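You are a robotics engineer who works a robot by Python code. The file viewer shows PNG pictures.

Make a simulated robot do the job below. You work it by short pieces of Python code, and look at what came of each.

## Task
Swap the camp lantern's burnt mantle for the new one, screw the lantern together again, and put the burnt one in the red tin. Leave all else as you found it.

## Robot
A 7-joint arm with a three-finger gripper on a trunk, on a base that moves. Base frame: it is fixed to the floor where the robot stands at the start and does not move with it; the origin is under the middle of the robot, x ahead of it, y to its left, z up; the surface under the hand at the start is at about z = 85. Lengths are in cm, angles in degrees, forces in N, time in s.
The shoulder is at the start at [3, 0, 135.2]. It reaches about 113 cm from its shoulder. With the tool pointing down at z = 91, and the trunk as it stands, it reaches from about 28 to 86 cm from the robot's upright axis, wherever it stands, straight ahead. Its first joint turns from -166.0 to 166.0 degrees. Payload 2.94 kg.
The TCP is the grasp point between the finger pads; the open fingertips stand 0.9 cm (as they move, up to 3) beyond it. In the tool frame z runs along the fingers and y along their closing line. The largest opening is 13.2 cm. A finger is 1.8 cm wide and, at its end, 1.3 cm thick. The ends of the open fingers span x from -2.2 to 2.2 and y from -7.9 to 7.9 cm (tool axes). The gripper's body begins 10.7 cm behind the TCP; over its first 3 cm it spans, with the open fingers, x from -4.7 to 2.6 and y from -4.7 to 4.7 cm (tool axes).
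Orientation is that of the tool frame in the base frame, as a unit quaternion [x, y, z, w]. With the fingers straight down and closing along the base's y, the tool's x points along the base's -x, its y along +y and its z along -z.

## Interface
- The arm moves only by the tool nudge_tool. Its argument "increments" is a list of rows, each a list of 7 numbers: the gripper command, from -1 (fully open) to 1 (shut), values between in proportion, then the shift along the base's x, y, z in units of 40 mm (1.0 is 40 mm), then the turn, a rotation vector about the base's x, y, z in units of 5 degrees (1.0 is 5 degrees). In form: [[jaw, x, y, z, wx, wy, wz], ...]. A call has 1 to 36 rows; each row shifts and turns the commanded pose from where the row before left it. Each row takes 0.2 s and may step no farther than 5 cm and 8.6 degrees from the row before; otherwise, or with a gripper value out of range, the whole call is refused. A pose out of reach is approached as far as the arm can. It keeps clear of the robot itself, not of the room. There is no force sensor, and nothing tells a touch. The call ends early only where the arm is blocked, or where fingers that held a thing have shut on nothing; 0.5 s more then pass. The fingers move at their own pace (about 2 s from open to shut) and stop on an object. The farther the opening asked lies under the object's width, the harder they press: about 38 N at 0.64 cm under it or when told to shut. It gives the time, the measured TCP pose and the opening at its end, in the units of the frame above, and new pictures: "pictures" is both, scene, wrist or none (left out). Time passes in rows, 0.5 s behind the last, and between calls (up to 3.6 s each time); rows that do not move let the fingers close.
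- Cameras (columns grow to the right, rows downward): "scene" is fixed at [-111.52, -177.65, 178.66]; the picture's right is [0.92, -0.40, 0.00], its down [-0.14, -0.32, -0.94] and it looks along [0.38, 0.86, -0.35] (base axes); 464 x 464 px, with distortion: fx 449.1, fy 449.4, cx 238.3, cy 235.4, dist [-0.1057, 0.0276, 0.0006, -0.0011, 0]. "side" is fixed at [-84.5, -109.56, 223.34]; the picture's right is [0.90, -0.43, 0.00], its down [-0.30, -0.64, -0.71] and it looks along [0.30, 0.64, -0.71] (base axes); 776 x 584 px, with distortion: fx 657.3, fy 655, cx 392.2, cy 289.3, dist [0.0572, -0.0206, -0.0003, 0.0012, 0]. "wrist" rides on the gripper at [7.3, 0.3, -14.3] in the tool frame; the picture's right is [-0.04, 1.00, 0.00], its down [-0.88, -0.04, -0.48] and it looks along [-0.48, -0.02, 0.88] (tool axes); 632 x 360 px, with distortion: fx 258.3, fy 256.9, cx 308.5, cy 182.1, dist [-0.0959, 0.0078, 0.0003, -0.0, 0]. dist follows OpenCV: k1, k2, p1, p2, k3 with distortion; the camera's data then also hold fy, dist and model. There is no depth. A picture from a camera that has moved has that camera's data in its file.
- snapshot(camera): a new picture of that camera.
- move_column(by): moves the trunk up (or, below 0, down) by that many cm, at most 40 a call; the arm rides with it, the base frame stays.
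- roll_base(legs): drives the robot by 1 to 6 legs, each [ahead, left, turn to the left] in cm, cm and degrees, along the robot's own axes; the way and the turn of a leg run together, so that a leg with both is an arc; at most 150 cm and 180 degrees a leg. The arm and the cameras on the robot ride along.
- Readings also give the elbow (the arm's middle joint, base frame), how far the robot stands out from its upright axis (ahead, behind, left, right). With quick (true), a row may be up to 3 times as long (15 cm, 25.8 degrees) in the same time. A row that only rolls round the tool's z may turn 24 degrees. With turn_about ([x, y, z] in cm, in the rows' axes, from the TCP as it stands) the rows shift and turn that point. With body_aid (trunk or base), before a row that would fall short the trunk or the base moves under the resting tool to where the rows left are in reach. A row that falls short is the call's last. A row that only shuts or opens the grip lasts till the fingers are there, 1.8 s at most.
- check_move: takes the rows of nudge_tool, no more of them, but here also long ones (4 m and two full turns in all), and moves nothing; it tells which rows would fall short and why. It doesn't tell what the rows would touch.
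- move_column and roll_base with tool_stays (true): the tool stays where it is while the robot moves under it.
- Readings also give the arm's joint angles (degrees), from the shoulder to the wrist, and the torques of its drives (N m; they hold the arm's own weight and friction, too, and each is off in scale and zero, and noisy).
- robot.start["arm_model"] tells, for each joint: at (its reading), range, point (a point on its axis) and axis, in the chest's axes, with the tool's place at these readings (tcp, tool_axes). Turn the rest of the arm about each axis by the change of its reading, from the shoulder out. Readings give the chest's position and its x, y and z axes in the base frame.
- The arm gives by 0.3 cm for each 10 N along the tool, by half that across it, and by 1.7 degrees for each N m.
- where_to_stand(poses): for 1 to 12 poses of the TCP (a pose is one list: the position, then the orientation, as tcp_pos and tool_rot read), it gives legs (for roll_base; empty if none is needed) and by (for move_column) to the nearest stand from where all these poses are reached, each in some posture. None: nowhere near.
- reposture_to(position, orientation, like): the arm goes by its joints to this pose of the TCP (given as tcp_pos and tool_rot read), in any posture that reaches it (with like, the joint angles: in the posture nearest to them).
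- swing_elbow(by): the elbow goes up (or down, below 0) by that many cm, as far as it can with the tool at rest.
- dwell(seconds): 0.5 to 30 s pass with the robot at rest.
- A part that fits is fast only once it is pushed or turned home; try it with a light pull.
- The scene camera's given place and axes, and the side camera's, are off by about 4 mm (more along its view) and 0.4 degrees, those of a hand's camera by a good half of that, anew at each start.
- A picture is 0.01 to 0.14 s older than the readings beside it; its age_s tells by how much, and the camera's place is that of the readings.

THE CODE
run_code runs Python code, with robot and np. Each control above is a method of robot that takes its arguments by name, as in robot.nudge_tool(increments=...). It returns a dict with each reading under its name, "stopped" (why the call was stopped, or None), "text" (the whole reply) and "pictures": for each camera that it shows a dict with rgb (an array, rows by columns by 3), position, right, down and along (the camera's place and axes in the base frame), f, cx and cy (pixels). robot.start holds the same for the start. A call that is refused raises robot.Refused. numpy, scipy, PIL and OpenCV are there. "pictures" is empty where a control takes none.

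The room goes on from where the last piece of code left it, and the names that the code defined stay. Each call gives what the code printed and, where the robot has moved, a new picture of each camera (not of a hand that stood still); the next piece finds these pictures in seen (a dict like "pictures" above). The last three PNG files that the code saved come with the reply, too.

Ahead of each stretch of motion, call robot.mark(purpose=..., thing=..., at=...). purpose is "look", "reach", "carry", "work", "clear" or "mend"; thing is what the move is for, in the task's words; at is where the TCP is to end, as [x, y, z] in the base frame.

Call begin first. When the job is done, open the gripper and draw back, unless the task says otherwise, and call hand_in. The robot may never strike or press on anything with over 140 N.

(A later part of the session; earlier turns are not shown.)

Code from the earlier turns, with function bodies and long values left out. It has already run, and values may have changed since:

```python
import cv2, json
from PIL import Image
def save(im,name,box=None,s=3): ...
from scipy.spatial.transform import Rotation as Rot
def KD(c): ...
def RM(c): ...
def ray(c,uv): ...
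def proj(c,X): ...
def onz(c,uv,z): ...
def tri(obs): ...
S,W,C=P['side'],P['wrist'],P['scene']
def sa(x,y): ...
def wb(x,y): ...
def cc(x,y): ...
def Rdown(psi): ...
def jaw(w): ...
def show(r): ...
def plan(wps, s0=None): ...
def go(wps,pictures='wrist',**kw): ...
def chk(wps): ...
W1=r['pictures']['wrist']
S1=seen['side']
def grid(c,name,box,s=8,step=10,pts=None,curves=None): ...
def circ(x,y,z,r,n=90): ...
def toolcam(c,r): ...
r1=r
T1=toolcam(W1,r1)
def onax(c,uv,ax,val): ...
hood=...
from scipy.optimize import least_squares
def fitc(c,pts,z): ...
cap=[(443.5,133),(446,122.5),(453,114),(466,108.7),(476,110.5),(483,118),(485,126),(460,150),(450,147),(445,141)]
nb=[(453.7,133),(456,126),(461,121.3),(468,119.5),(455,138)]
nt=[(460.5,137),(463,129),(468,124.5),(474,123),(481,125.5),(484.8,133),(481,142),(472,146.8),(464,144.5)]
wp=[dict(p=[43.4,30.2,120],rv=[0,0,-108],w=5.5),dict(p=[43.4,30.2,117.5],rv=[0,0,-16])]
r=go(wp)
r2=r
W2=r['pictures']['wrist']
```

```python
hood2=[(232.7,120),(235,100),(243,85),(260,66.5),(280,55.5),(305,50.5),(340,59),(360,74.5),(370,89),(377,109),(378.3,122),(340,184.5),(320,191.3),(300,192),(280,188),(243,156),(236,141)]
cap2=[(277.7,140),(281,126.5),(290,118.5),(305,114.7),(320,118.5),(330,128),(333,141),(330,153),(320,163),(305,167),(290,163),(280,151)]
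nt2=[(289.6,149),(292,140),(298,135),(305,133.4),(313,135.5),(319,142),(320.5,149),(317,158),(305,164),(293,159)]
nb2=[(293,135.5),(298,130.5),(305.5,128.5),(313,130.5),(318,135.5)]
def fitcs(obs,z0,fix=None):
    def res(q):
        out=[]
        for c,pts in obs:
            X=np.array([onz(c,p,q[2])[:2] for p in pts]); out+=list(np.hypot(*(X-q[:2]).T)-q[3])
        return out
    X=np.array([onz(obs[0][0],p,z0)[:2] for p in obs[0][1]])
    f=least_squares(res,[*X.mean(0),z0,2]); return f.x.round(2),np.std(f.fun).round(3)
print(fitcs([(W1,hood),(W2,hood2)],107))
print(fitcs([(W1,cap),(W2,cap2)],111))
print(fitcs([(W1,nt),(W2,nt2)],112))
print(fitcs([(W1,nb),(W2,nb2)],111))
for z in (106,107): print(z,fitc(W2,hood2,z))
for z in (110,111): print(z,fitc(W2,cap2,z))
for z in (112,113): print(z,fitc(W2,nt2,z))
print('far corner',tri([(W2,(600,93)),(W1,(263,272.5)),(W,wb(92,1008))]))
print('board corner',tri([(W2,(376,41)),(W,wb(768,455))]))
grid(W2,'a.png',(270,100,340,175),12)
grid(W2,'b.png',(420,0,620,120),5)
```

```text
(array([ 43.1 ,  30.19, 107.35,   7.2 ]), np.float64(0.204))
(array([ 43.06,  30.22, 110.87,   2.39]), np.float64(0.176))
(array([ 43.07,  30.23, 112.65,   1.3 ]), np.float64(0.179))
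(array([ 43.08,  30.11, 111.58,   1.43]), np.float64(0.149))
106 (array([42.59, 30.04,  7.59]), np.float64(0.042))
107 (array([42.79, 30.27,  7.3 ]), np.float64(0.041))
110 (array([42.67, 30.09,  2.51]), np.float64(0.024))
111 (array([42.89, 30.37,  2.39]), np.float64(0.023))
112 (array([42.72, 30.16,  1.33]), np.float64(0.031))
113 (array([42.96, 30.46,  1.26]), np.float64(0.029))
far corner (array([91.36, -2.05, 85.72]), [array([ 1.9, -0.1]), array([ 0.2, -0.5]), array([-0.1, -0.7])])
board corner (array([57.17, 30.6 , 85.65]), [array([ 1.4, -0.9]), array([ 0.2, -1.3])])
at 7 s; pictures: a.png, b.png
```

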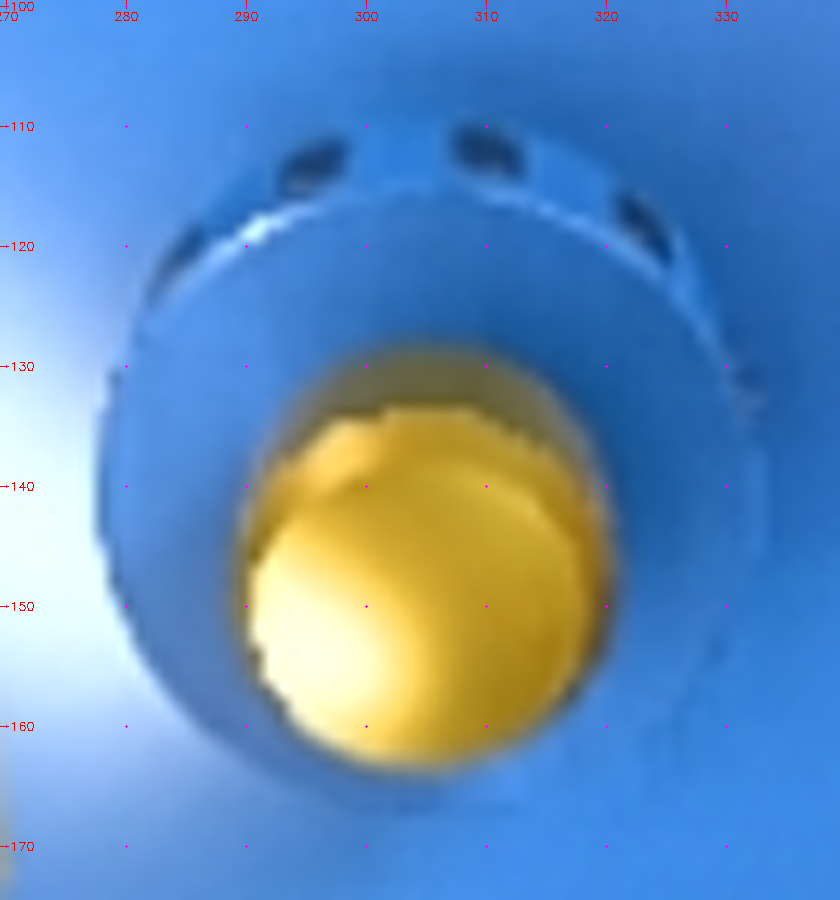

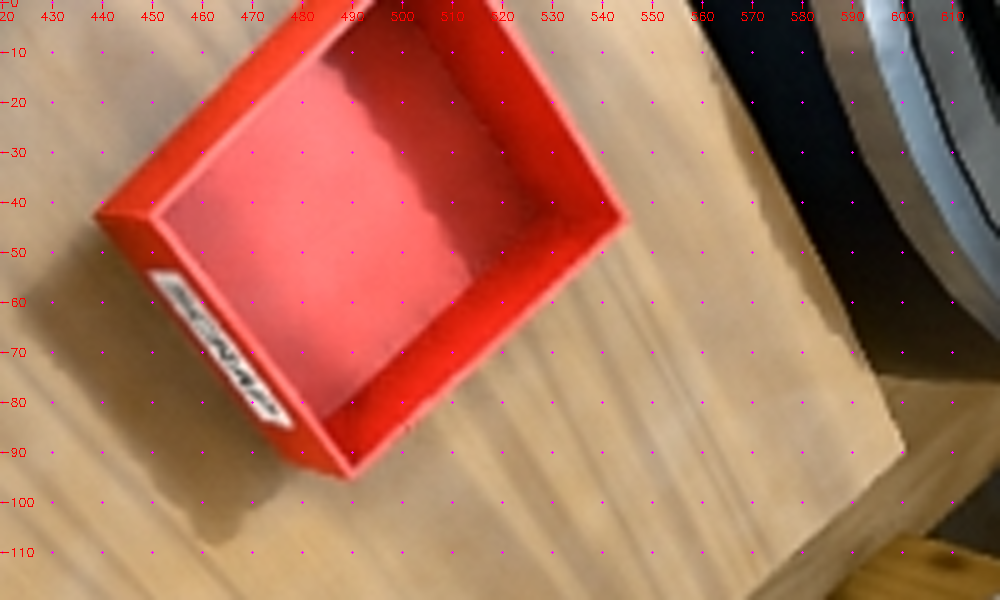

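```python
for c,rr in((W,robot.start),(W1,r1),(W2,r2)):
    T=toolcam(c,rr); print({k:T[k].round(4) for k in('position','right','down','along')})
print(r2['tool_rot'],r2['tcp_pos'],W2['position'],seen['wrist']['position'])
grid(W1,'a.png',(255,120,365,200),10)
grid(W,'b.png',(160,120,450,230),4)
grid(W1,'c.png',(160,60,490,290),4)
```

```text
{'position': array([  7.2978,   0.4446, -14.3354]), 'right': array([-4.250e-02,  9.991e-01,  2.000e-04]), 'down': array([-0.8778, -0.0373, -0.4777]), 'along': array([-0.4772, -0.0205,  0.8785])}
{'position': array([  7.3387,   0.46  , -14.3254]), 'right': array([-0.0443,  0.999 ,  0.001 ]), 'down': array([-0.8784, -0.0386, -0.4762]), 'along': array([-0.4757, -0.022 ,  0.8794])}
{'position': array([  7.2948,   0.1357, -14.4534]), 'right': array([-0.0435,  0.9991,  0.0022]), 'down': array([-0.8783, -0.0372, -0.4767]), 'along': array([-0.4762, -0.0226,  0.8791])}
[0.883, 0.47, 0.0, -0.001] [43.43, 30.22, 117.66] [ 47.63  36.17 132.12] [ 47.63  36.17 132.12]
at 7 s; pictures: a.png, b.png, c.png
```

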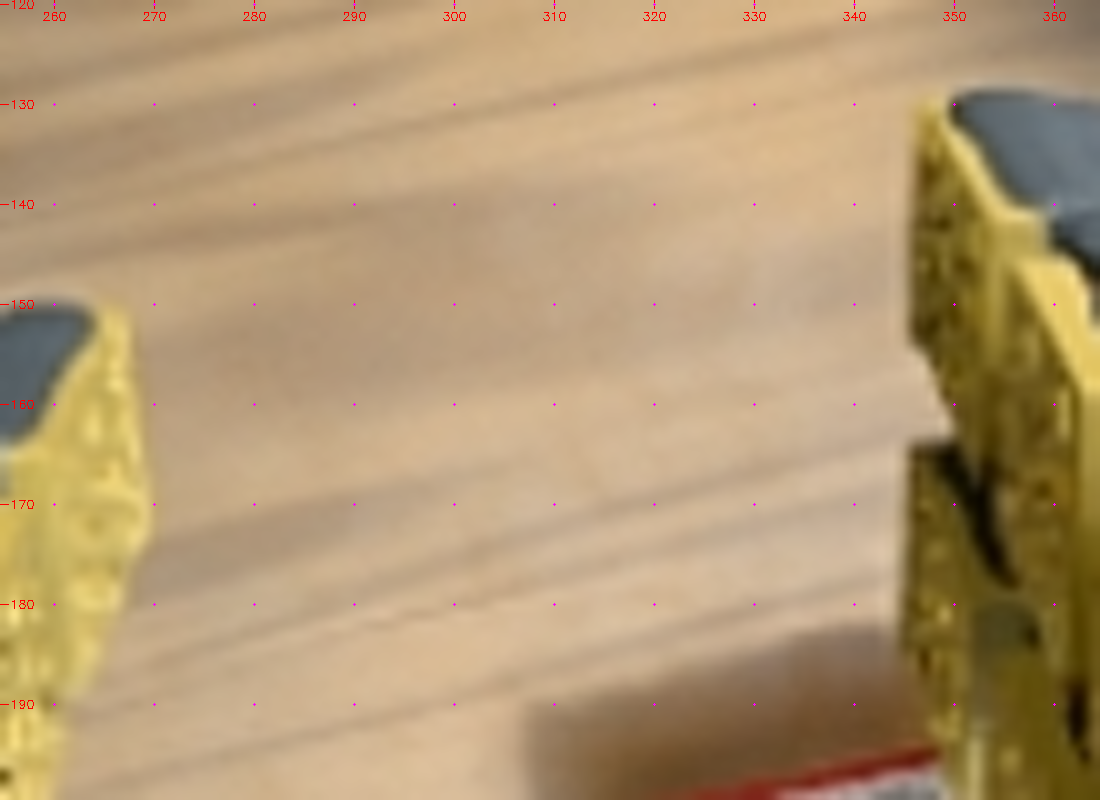

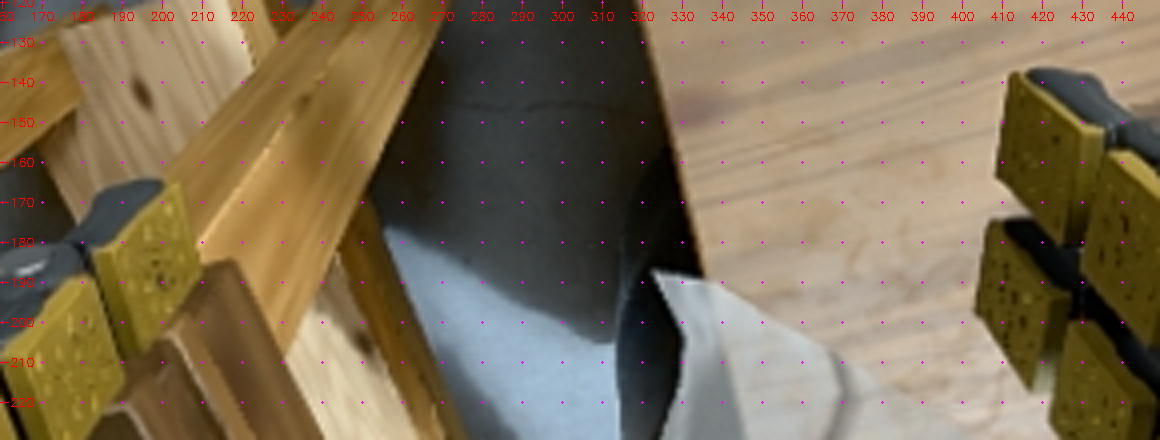

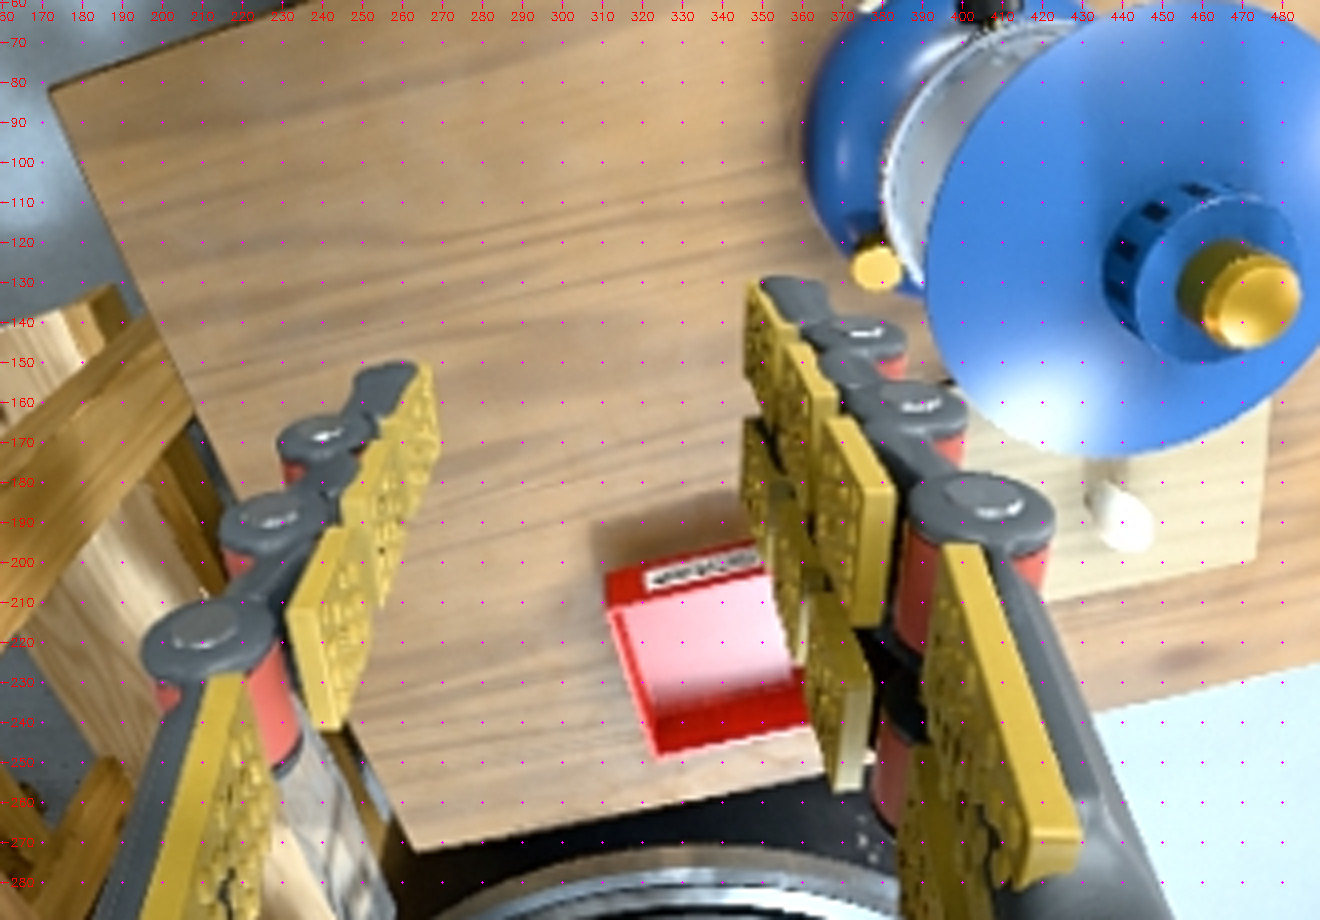

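```python
Rm0=np.array([[-0.0434,0.9991,0.0011],[-0.8782,-0.0377,-0.4769],[-0.4764,-0.0217,0.879]])
Rm0=Rot.from_matrix(Rm0).as_matrix(); pm0=np.array([7.3,.3,-14.3])
MQ=np.zeros(6)
def tcam(q=None,c=None):
    q=MQ if q is None else q
    d=dict(c or W); M=Rm0@Rot.from_rotvec(np.radians(q[3:6])).as_matrix()
    d['position']=pm0+q[:3]; d['right'],d['down'],d['along']=M; return d
def wcam(r,q=None,c=None):
    d=tcam(q,c or r['pictures']['wrist']); R=Rot.from_quat(r['tool_rot']).as_matrix()
    d['position']=np.array(r['tcp_pos'])+R@d['position']
    for k in('right','down','along'): d[k]=R@d[k]
    return d
r0=robot.start
PTS=[[(r0,(292,9)),(r1,(171.8,82.2))],
     [(r0,wb(92,1008)),(r1,(262.8,272.2)),(r2,(601,89.5))],
     [(r1,(311,211)),(r2,(490,95.5))],
     [(r1,(323.8,248.8)),(r2,(545.5,43))],
     [(r0,wb(647,643)),(r2,(449.5,42.5))],
     [(r0,wb(846,266)),(r1,(378.5,126.5))],
     [(r0,wb(1033,660)),(r1,(473.3,198.8))],
     [(r0,wb(768,455)),(r2,(376,41))]]
CIR=[([(r1,hood),(r2,hood2)],[43.2,30.2,107,7.2]),([(r1,cap),(r2,cap2)],[43.2,30.2,110.8,2.4]),([(r1,nt),(r2,nt2)],[43.2,30.2,112.6,1.3])]
TIPS=[(5.53,[((267,150.3),.9,-1),((269.7,173),-.9,-1),((346,130),2.2,1),((345.5,154),.4,1),((345.3,164),-.4,1),((344.5,187),-2.2,1)]),
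      (13.19,[((204,165),.9,-1),((210,189.5),-.9,-1),((411.7,138),2.2,1),((408.3,164),.4,1),((406.3,175),-.4,1),((403,199),-2.2,1)])]
def ba():
    def res(x):
        q=x[:6]; out=list(q[:3]/.2)+list(q[3:]/.25); k=6
        cams={}
        def cm(r):
            if id(r) not in cams: cams[id(r)]=wcam(r,q)
            return cams[id(r)]
        for ob in PTS:
            X=x[k:k+3];k+=3
            for r,uv in ob: out+=list((proj(cm(r),X)[0]-uv)/.6)
        for ob,_ in CIR:
            c4=x[k:k+4];k+=4
            for r,pts in ob:
                X=np.array([onz(cm(r),p,c4[2])[:2] for p in pts]); out+=list((np.hypot(*(X-c4[:2]).T)-c4[3])/.1)
        for w,l in TIPS:
            z=x[k];k+=1
            for uv,xx,sg in l: out+=list((proj(tcam(q),[xx,sg*w/2,z])[0]-uv)/1.0)
        return np.array(out)
    x0=list(MQ)
    for ob in PTS: x0+=list(tri([(wcam(r),uv) for r,uv in ob])[0])
    for _,c4 in CIR: x0+=c4
    x0+=[2]*len(TIPS)
    f=least_squares(res,x0); cov=np.linalg.inv(f.jac.T@f.jac)
    print('rms',np.sqrt(np.mean(f.fun**2)),'mount',f.x[:6].round(3),np.sqrt(np.diag(cov))[:6].round(3))
    k=6+3*len(PTS)
    print(f.x[6:k].reshape(-1,3).round(2)); print(f.x[k:k+4*len(CIR)].reshape(-1,4).round(2)); print(f.x[k+4*len(CIR):].round(2))
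    return f
f=ba(); MQ=f.x[:6]
```

```text
rms 0.49524385241912616 mount [ 0.214  0.153 -0.001  0.085  0.185  0.058] [0.048 0.044 0.2   0.103 0.11  0.109]
[[ 39.31 -13.59  85.36]
 [ 92.28  -1.94  85.11]
 [ 68.75  12.58  88.78]
 [ 80.24  15.39  88.99]
 [ 66.01  24.27  88.99]
 [ 47.8   25.21  93.37]
 [ 68.95  52.55  86.06]
 [ 57.25  30.48  85.89]]
[[ 43.27  30.21 107.2    7.22]
 [ 43.25  30.25 110.76   2.39]
 [ 43.25  30.25 112.48   1.31]]
[2.66 0.64]
at 7 s; pictures: none, as the robot has not moved
```

```python
AX=np.array([43.25,30.24]); OFF=np.array([.03,.02,.16])
def cmd(x,y,z): return np.array([x,y,z])-OFF
robot.mark(purpose='reach',thing="lantern's top nut",at=[43.25,30.24,113.95])
r=go([dict(p=cmd(*AX,113.95),w=4.0,n=4),dict(w=1.7)]); r3=r
W3=wcam(r)
grid(W3,'a.png',(240,100,380,220),8,curves=[circ(*AX,110.76,2.39),circ(*AX,112.48,1.31)])
S3=robot.snapshot(camera='side')['pictures']['side']
grid(S3,'b.png',(530,90,630,215),8)
```

```text
t 9.2 stop None tcp [43.1, 30.38, 113.84] w 2.47 yaw -124.2 z [-0.005 -0.003 -1.   ]
   q [-36.8, 8.2, 34.0, 100.2, 0.2, 37.7, 160.8] tau [1.91, -23.72, -20.77, -10.47, -0.75, -0.41, -0.17] cmd [ 43.22  30.22 113.79]
at 9 s; pictures: scene, wrist, side, a.png, b.png
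```

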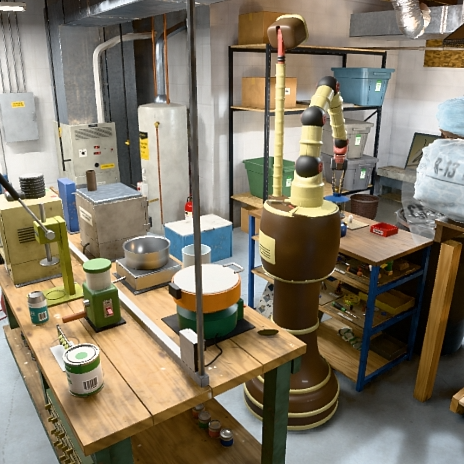

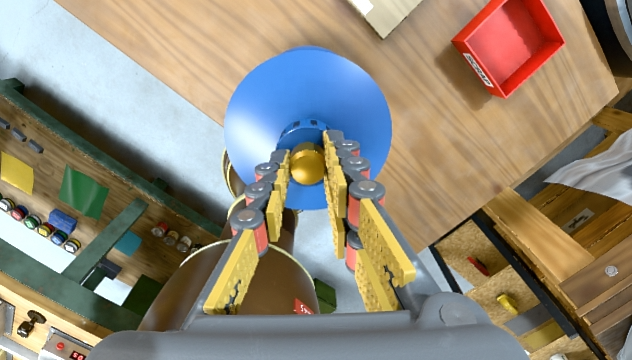

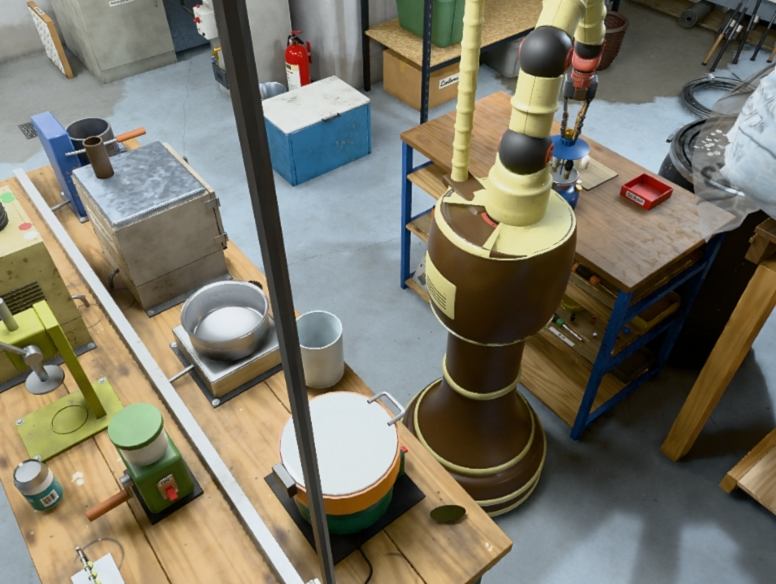

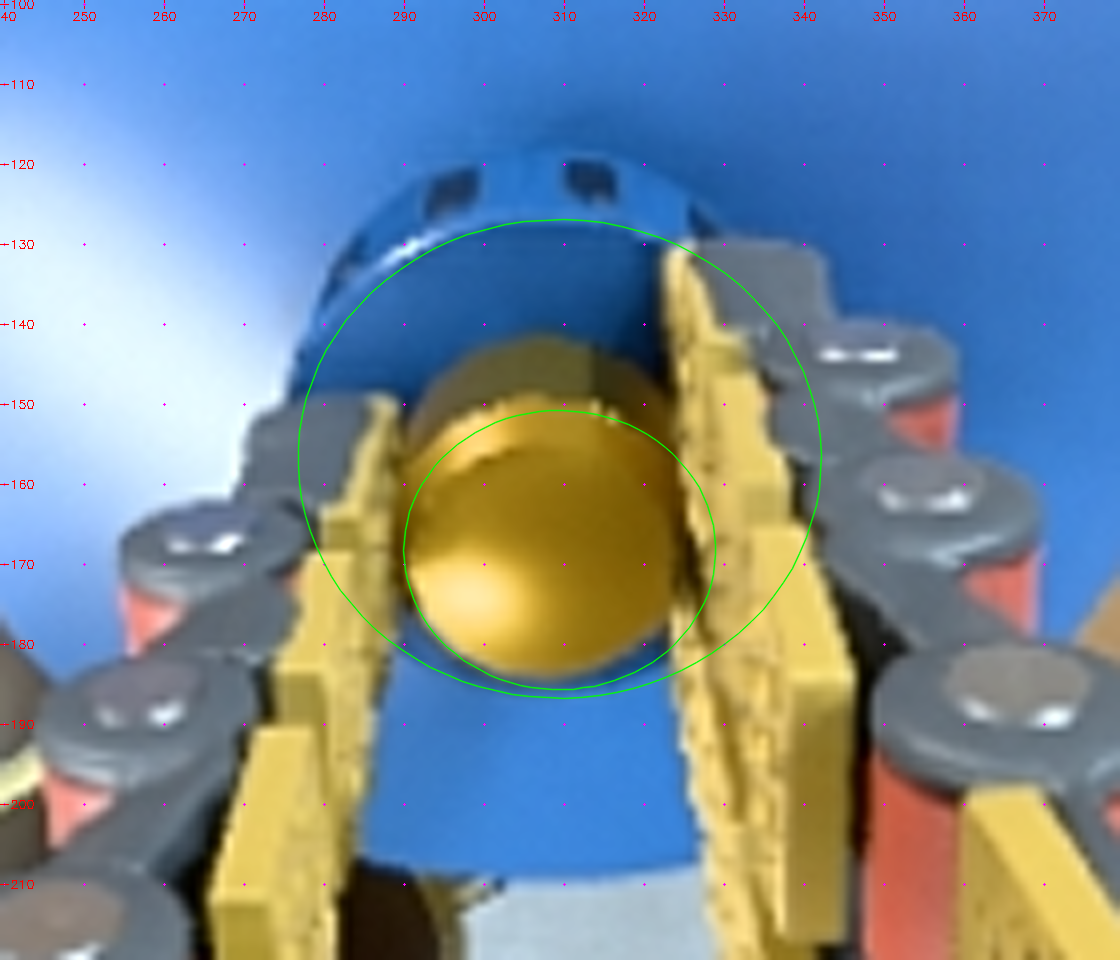

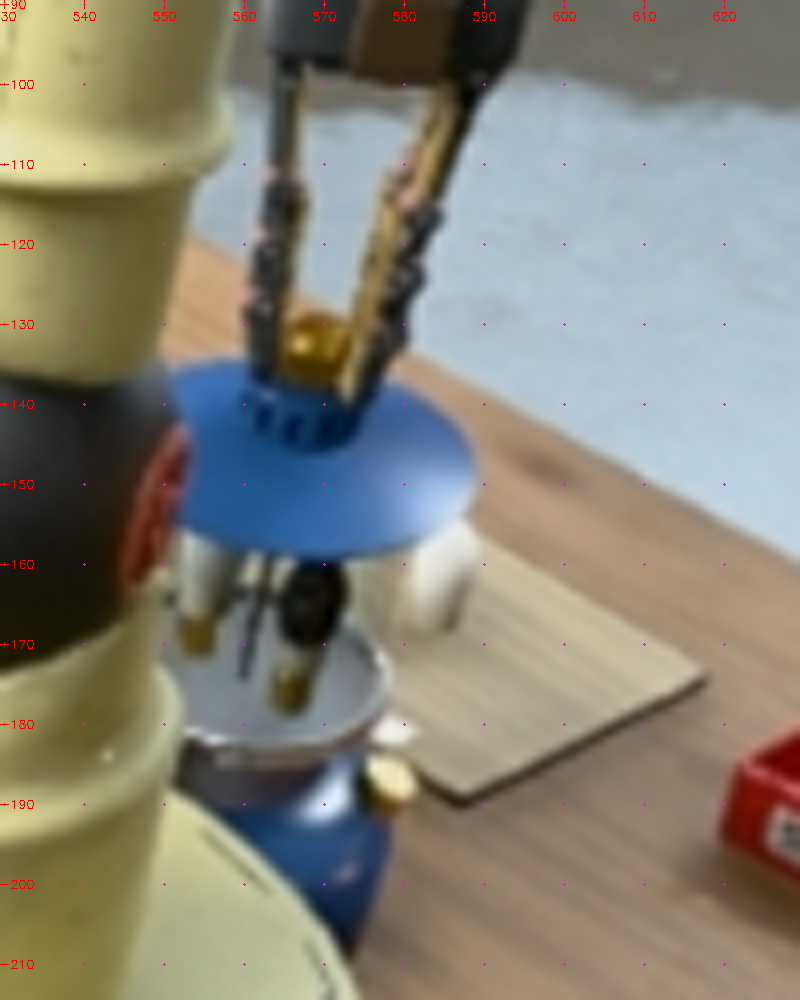

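```python
def snap(n='side'): return robot.snapshot(camera=n)['pictures'][n]
def hs(ims,name):
    h=max(i.shape[0] for i in ims)
    Image.fromarray(np.hstack([np.pad(i,((0,h-i.shape[0]),(0,4),(0,0))) for i in ims])).save(name)
robot.mark(purpose='work',thing="lantern's top nut",at=[43.13,30.35,114.0])
r=go([dict(p=cmd(43.13,30.35,114.0),rv=[0,0,24],n=3)]); r4=r
W4=wcam(r); S4=snap()
hs([grid(S3,None,(540,110,610,215),8),grid(S4,None,(540,110,610,215),8)],'b.png')
grid(W4,'a.png',(240,100,380,220),6,curves=[circ(*AX,110.76,2.39),circ(*AX,112.48,1.31)])
```

```text
t 10.2 stop None tcp [43.11, 30.2, 113.94] w 2.47 yaw -100.1 z [-0.006 -0.005 -1.   ]
   q [-37.0, 8.0, 34.0, 100.4, 0.1, 37.6, 137.2] tau [-1.93, -25.33, -22.18, -10.56, 0.19, -0.02, -0.13] cmd [ 43.1   30.33 113.84]
at 10 s; pictures: scene, wrist, side, b.png, a.png
```

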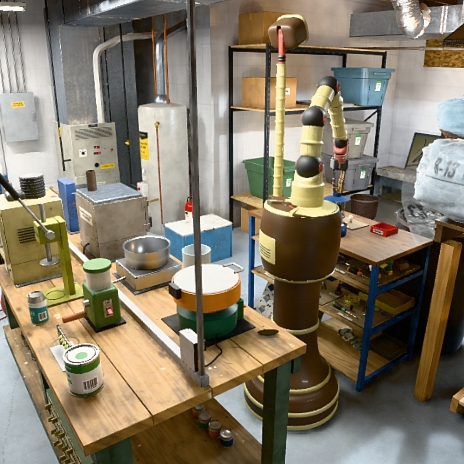

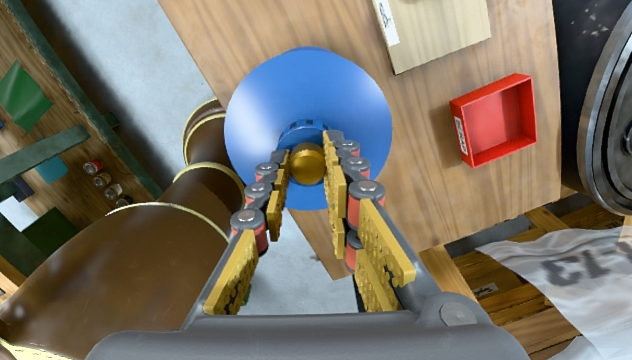

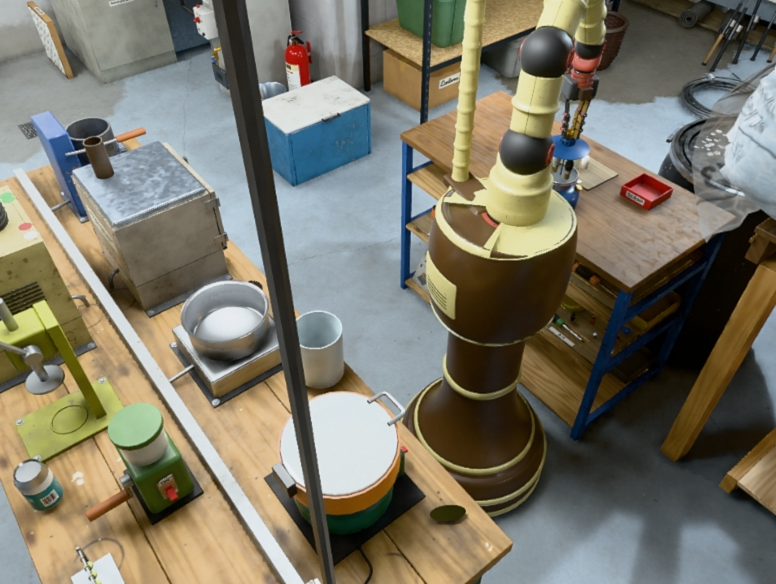

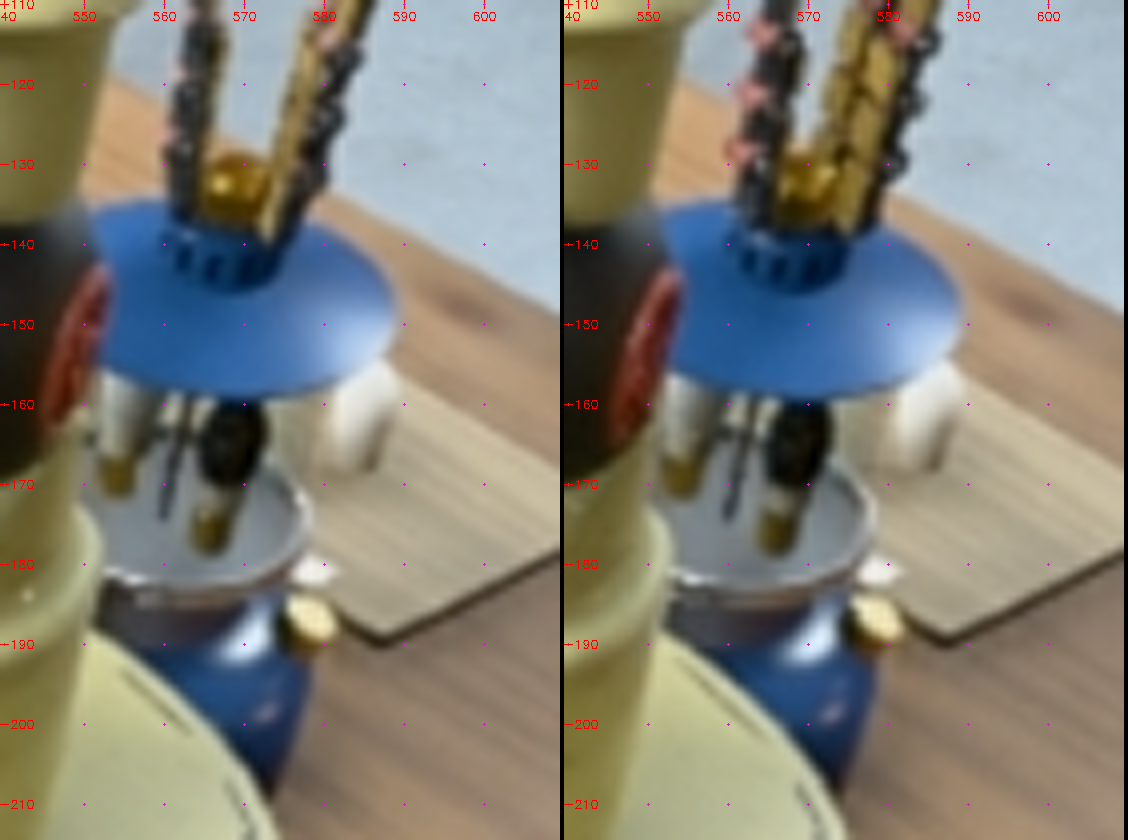

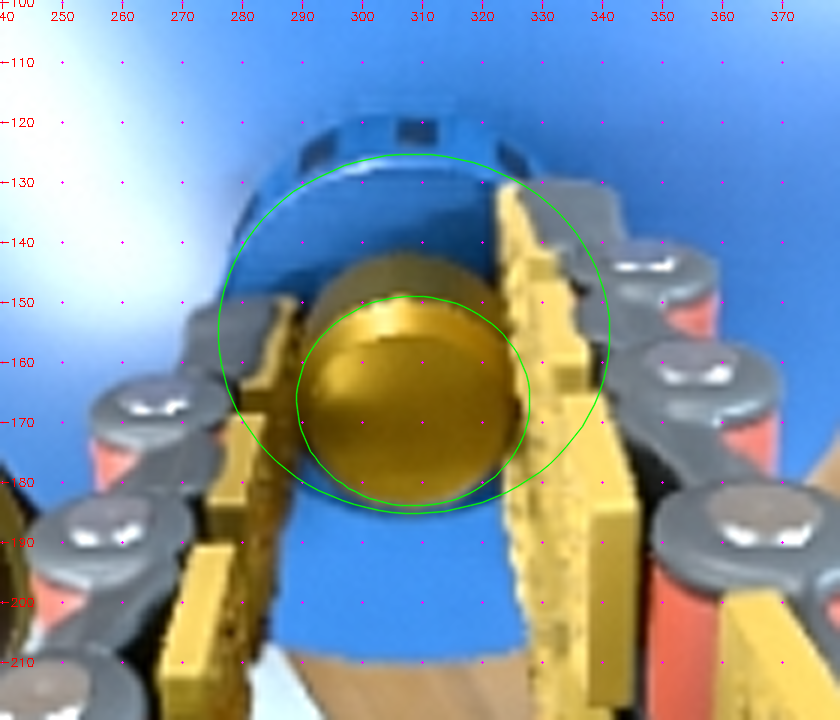

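```python
robot.mark(purpose='work',thing="lantern's top nut",at=[43.17,30.25,114.1])
r=go([dict(p=cmd(43.17,30.25,114.02),rv=[0,0,8]),dict(rv=[0,0,132],a=17),dict(p=cmd(43.17,30.25,114.1),rv=[0,0,8])]); r5=r
W5=wcam(r); S5=snap()
hs([grid(S3,None,(540,110,610,215),8),grid(S5,None,(540,110,610,215),8)],'b.png')
grid(W5,'a.png',(240,100,380,220),6,curves=[circ(*AX,110.76,2.39),circ(*AX,112.48,1.31)])
```

```text
t 12.6 stop None tcp [43.18, 30.29, 113.86] w 2.47 yaw 48.2 z [ 0.003 -0.003 -1.   ]
   q [-37.1, 7.7, 34.2, 100.5, -0.4, 37.1, -10.9] tau [0.16, -25.25, -21.56, -9.59, 0.33, 0.98, -0.14] cmd [ 43.14  30.23 113.94]
at 13 s; pictures: scene, wrist, side, b.png, a.png
```

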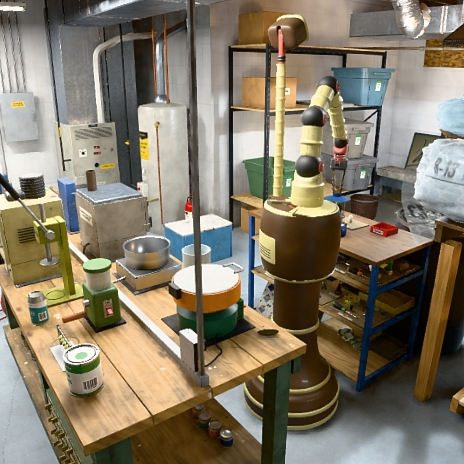

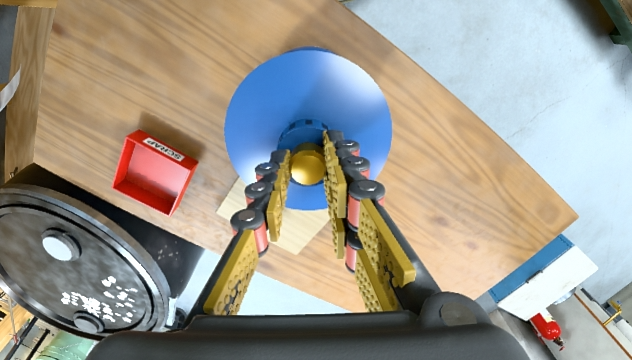

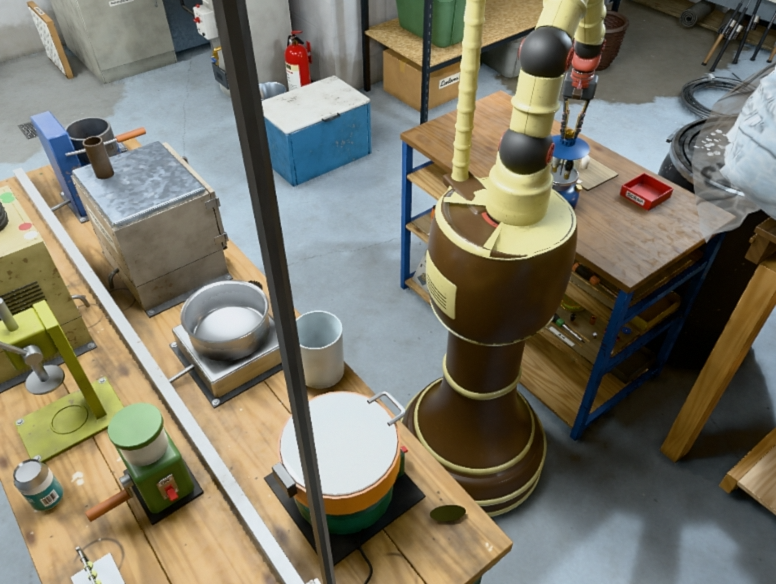

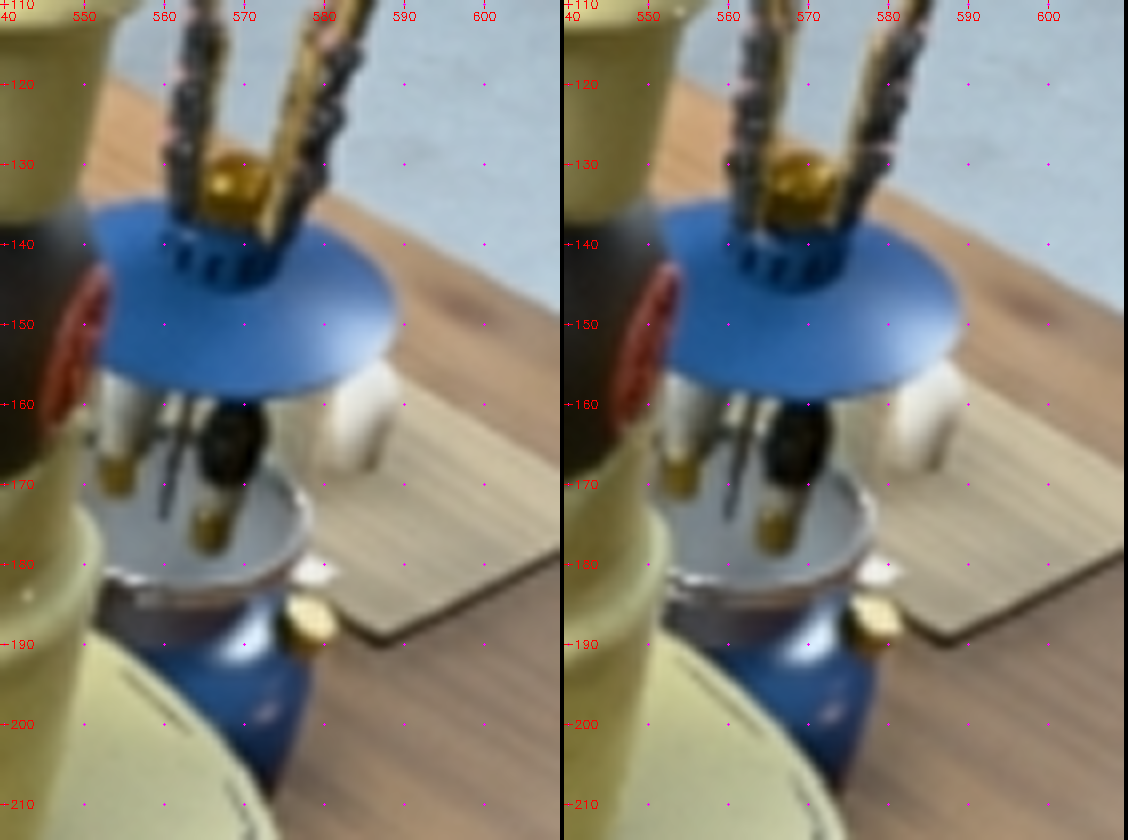

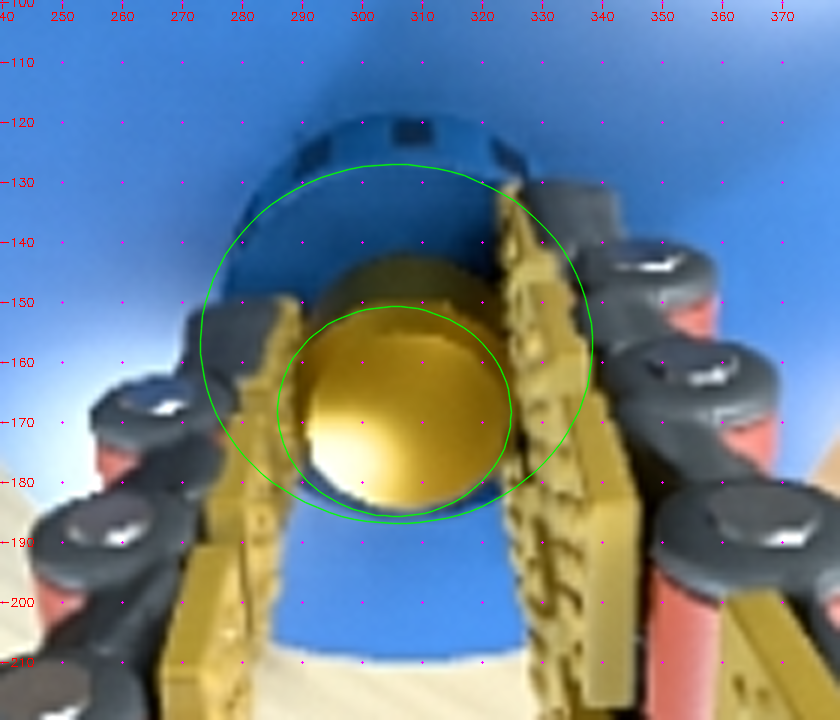

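```python
r=go([dict(rv=[0,0,156],a=20)]); r6=r
W6=wcam(r); S6=snap()
hs([grid(S3,None,(540,110,610,215),8),grid(S6,None,(540,110,610,215),8)],'b.png')
grid(W6,'a.png',(240,100,380,220),6,curves=[circ(*AX,110.76,2.39),circ(*AX,112.48,1.31)])
from scipy.ndimage import map_coordinates, gaussian_filter1d
def edgepts(c,X,span=4,minmag=12,chan=None):
    uv=proj(c,X); t=np.gradient(uv,axis=0); n=np.c_[t[:,1],-t[:,0]]; n/=np.linalg.norm(n,axis=1)[:,None]
    im=c['rgb'].astype(float); out=[]; s=np.arange(-span,span+.01,.1)
    if chan is not None: im=chan(im)[...,None]
    for p,d in zip(uv,n):
        q=p+s[:,None]*d
        if q.min()<0 or q[:,0].max()>im.shape[1]-1 or q[:,1].max()>im.shape[0]-1: continue
        v=np.array([gaussian_filter1d(map_coordinates(im[...,k],[q[:,1],q[:,0]],order=1),6,order=1,mode='nearest')*10 for k in range(im.shape[2])])
        g=np.linalg.norm(v,axis=0); i=g.argmax()
        if g[i]>minmag and 3<i<len(s)-4: out.append(tuple(q[i]))
    return out
def fitr(c,pts,x0,rad):
    O=[ray(c,p) for p in pts]; o=O[0][0]; D=np.array([d for _,d in O])
    def res(q):
        X=o+D*((q[2]-o[2])/D[:,2])[:,None]; return np.hypot(*(X[:,:2]-q[:2]).T)-rad
    f=least_squares(res,x0,loss='cauchy',f_scale=.04); return f.x.round(3),np.median(np.abs(f.fun)).round(3),len(pts)
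def hoodtool(r,z=6.65):
    c=tcam(c=r['pictures']['wrist']); return fitr(c,edgepts(c,circ(0,0,z,7.22,180)),[0,0,z],7.22)
for rr in (r3,r4,r5,r6): print(hoodtool(rr))
```

```text
t 14.6 stop None tcp [43.03, 30.29, 113.89] w 2.47 yaw -156.0 z [-0.005  0.003 -1.   ]
   q [-36.8, 7.6, 34.4, 100.3, 0.6, 37.5, -167.7] tau [1.0, -26.35, -22.07, -10.76, -1.02, -0.2, -0.09] cmd [ 43.14  30.23 113.94]
(array([0.045, 0.056, 6.828]), np.float64(0.017), 168)
(array([0.042, 0.079, 6.802]), np.float64(0.016), 173)
(array([6.000e-03, 9.200e-02, 6.856e+00]), np.float64(0.015), 172)
(array([2.000e-03, 8.900e-02, 6.924e+00]), np.float64(0.014), 174)
at 15 s; pictures: scene, wrist, side, b.png, a.png
```

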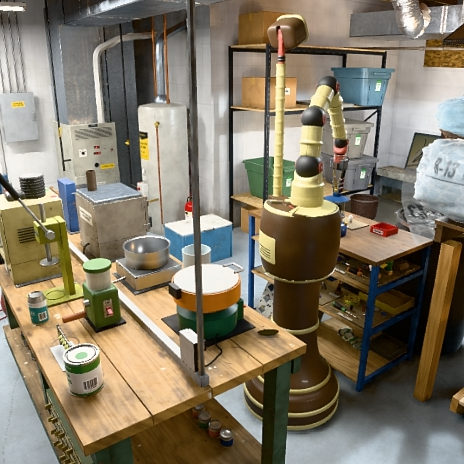

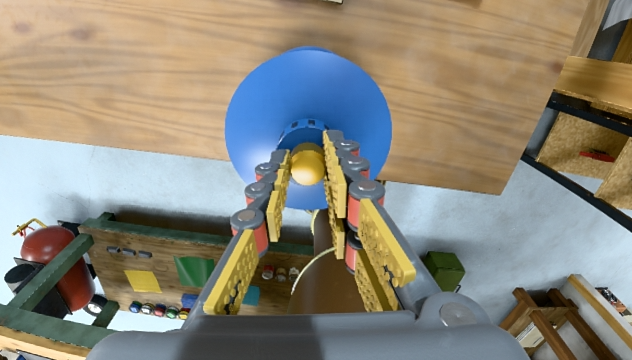

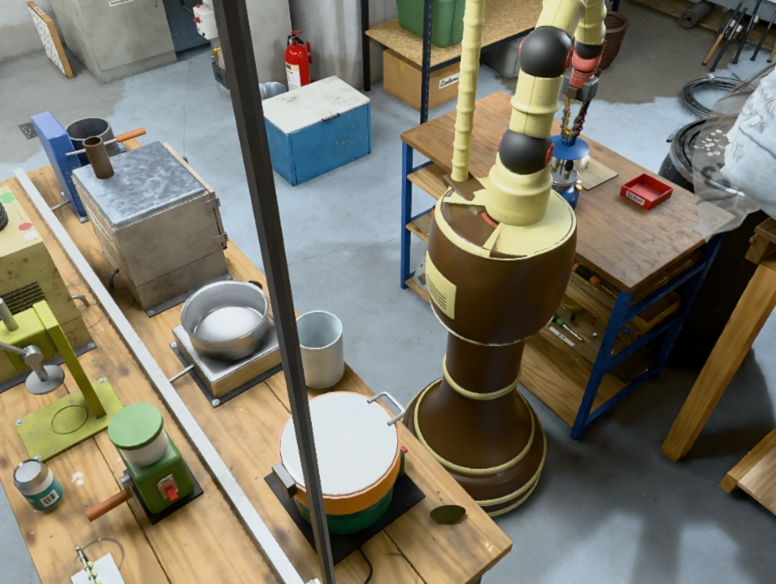

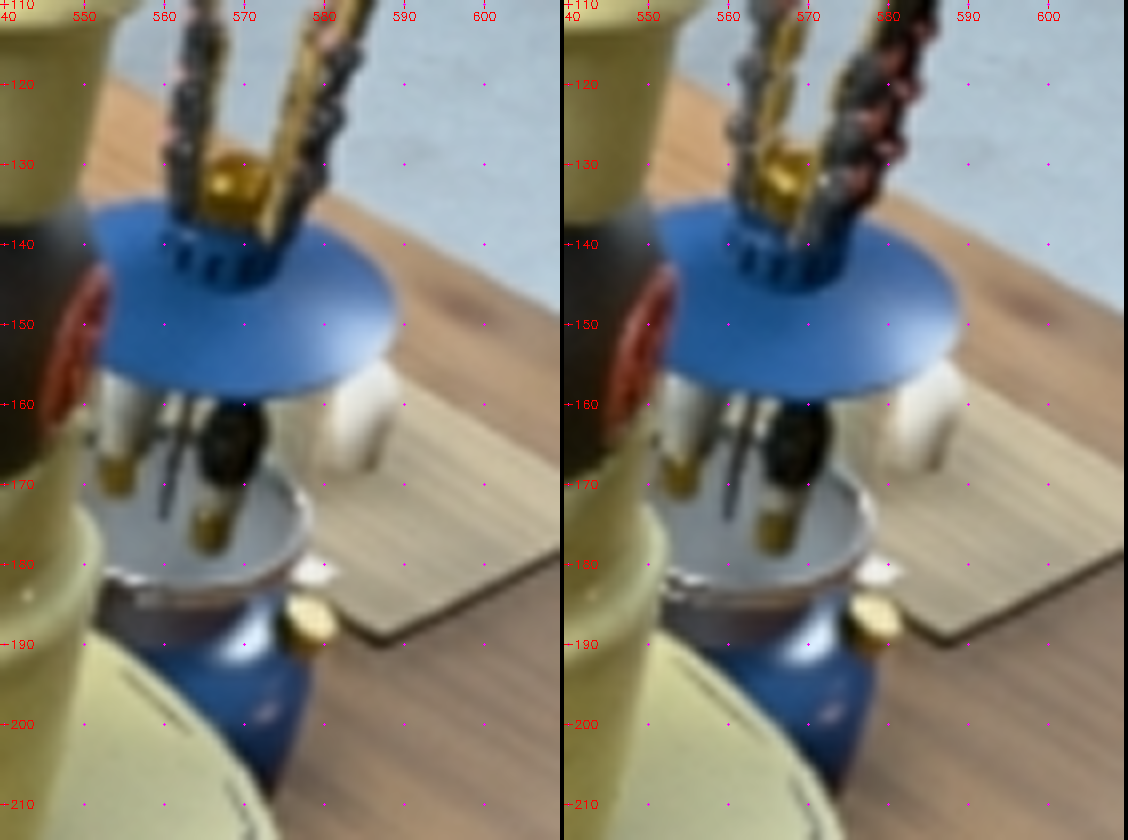

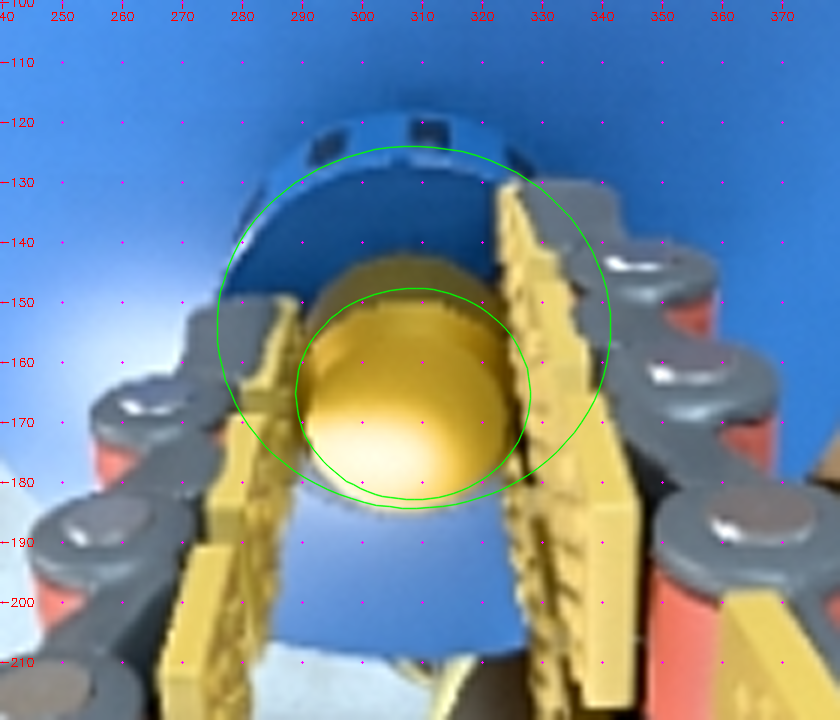

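```python
robot.mark(purpose='work',thing="lantern's top nut",at=[43.13,30.29,114.2])
r=go([dict(w=3.9),dict(p=[43.10,30.27,113.88],rv=[0,0,-8]),dict(rv=[0,0,-326],a=23.5)]); r7=r
print(hoodtool(r))
r=go([dict(w=1.7),dict(p=[43.10,30.27,114.08],rv=[0,0,8]),dict(rv=[0,0,160],a=20)]); r8=r
print(hoodtool(r))
```

```text
t 18.9 stop None tcp [43.07, 30.26, 113.93] w 3.84 yaw -130.2 z [-0.005 -0.003 -1.   ]
   q [-36.9, 7.6, 34.5, 100.0, 0.2, 37.9, 166.9] tau [-1.45, -22.61, -21.74, -10.9, 0.17, -0.1, -0.23] cmd [ 43.1   30.27 113.88]
(array([2.400e-02, 1.000e-03, 6.953e+00]), np.float64(0.018), 163)
t 22.2 stop None tcp [43.15, 30.34, 114.12] w 2.47 yaw 38.2 z [ 0.002  0.007 -1.   ]
   q [-36.9, 6.9, 34.8, 100.5, 0.3, 37.1, -1.5] tau [-0.7, -24.52, -21.43, -8.9, -0.11, 1.03, -0.18] cmd [ 43.1   30.27 114.08]
(array([-0.01 , -0.01 ,  7.019]), np.float64(0.014), 170)
at 22 s; pictures: scene, wrist, side
```

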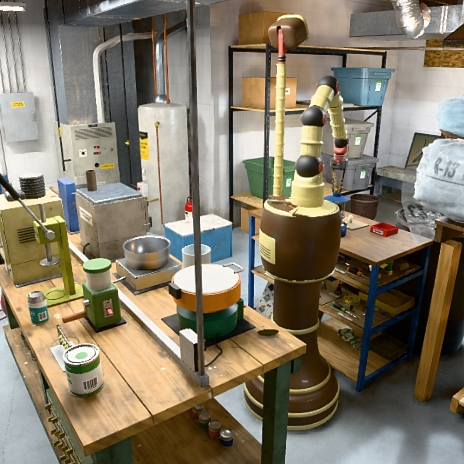

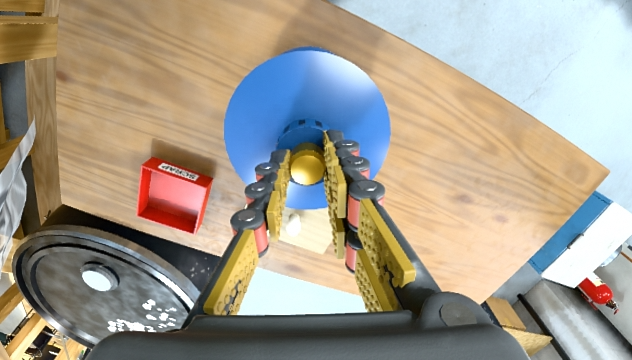

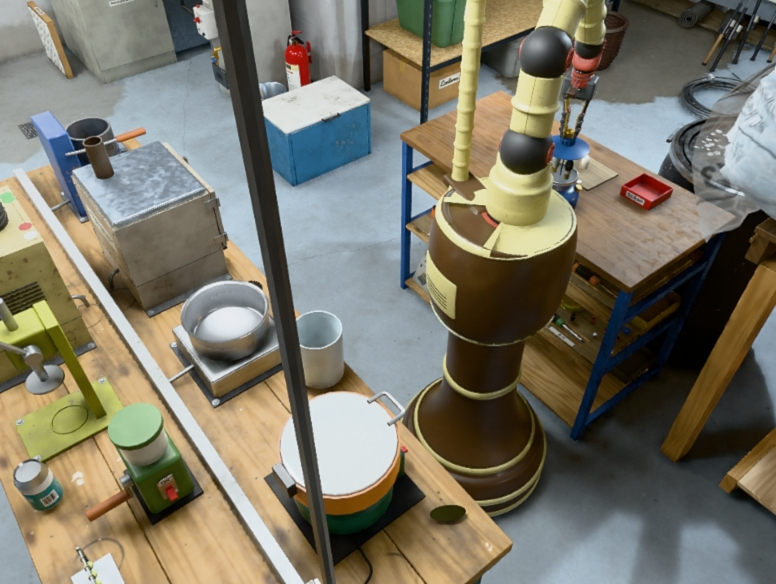

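```python
r=go([dict(p=[43.10,30.27,114.2],rv=[0,0,8]),dict(rv=[0,0,159],a=20)]); r9=r
print(hoodtool(r))
```

```text
t 24.4 stop None tcp [42.98, 30.43, 114.07] w 2.51 yaw -154.9 z [ 0.001 -0.006 -1.   ]
   q [-37.2, 7.1, 34.9, 100.1, -0.4, 37.7, -167.6] tau [0.5, -25.36, -23.61, -10.66, -0.39, 0.67, -0.19] cmd [ 43.1   30.27 114.2 ]
(array([-0.019, -0.037,  7.067]), np.float64(0.017), 171)
at 24 s; pictures: scene, wrist, side
```

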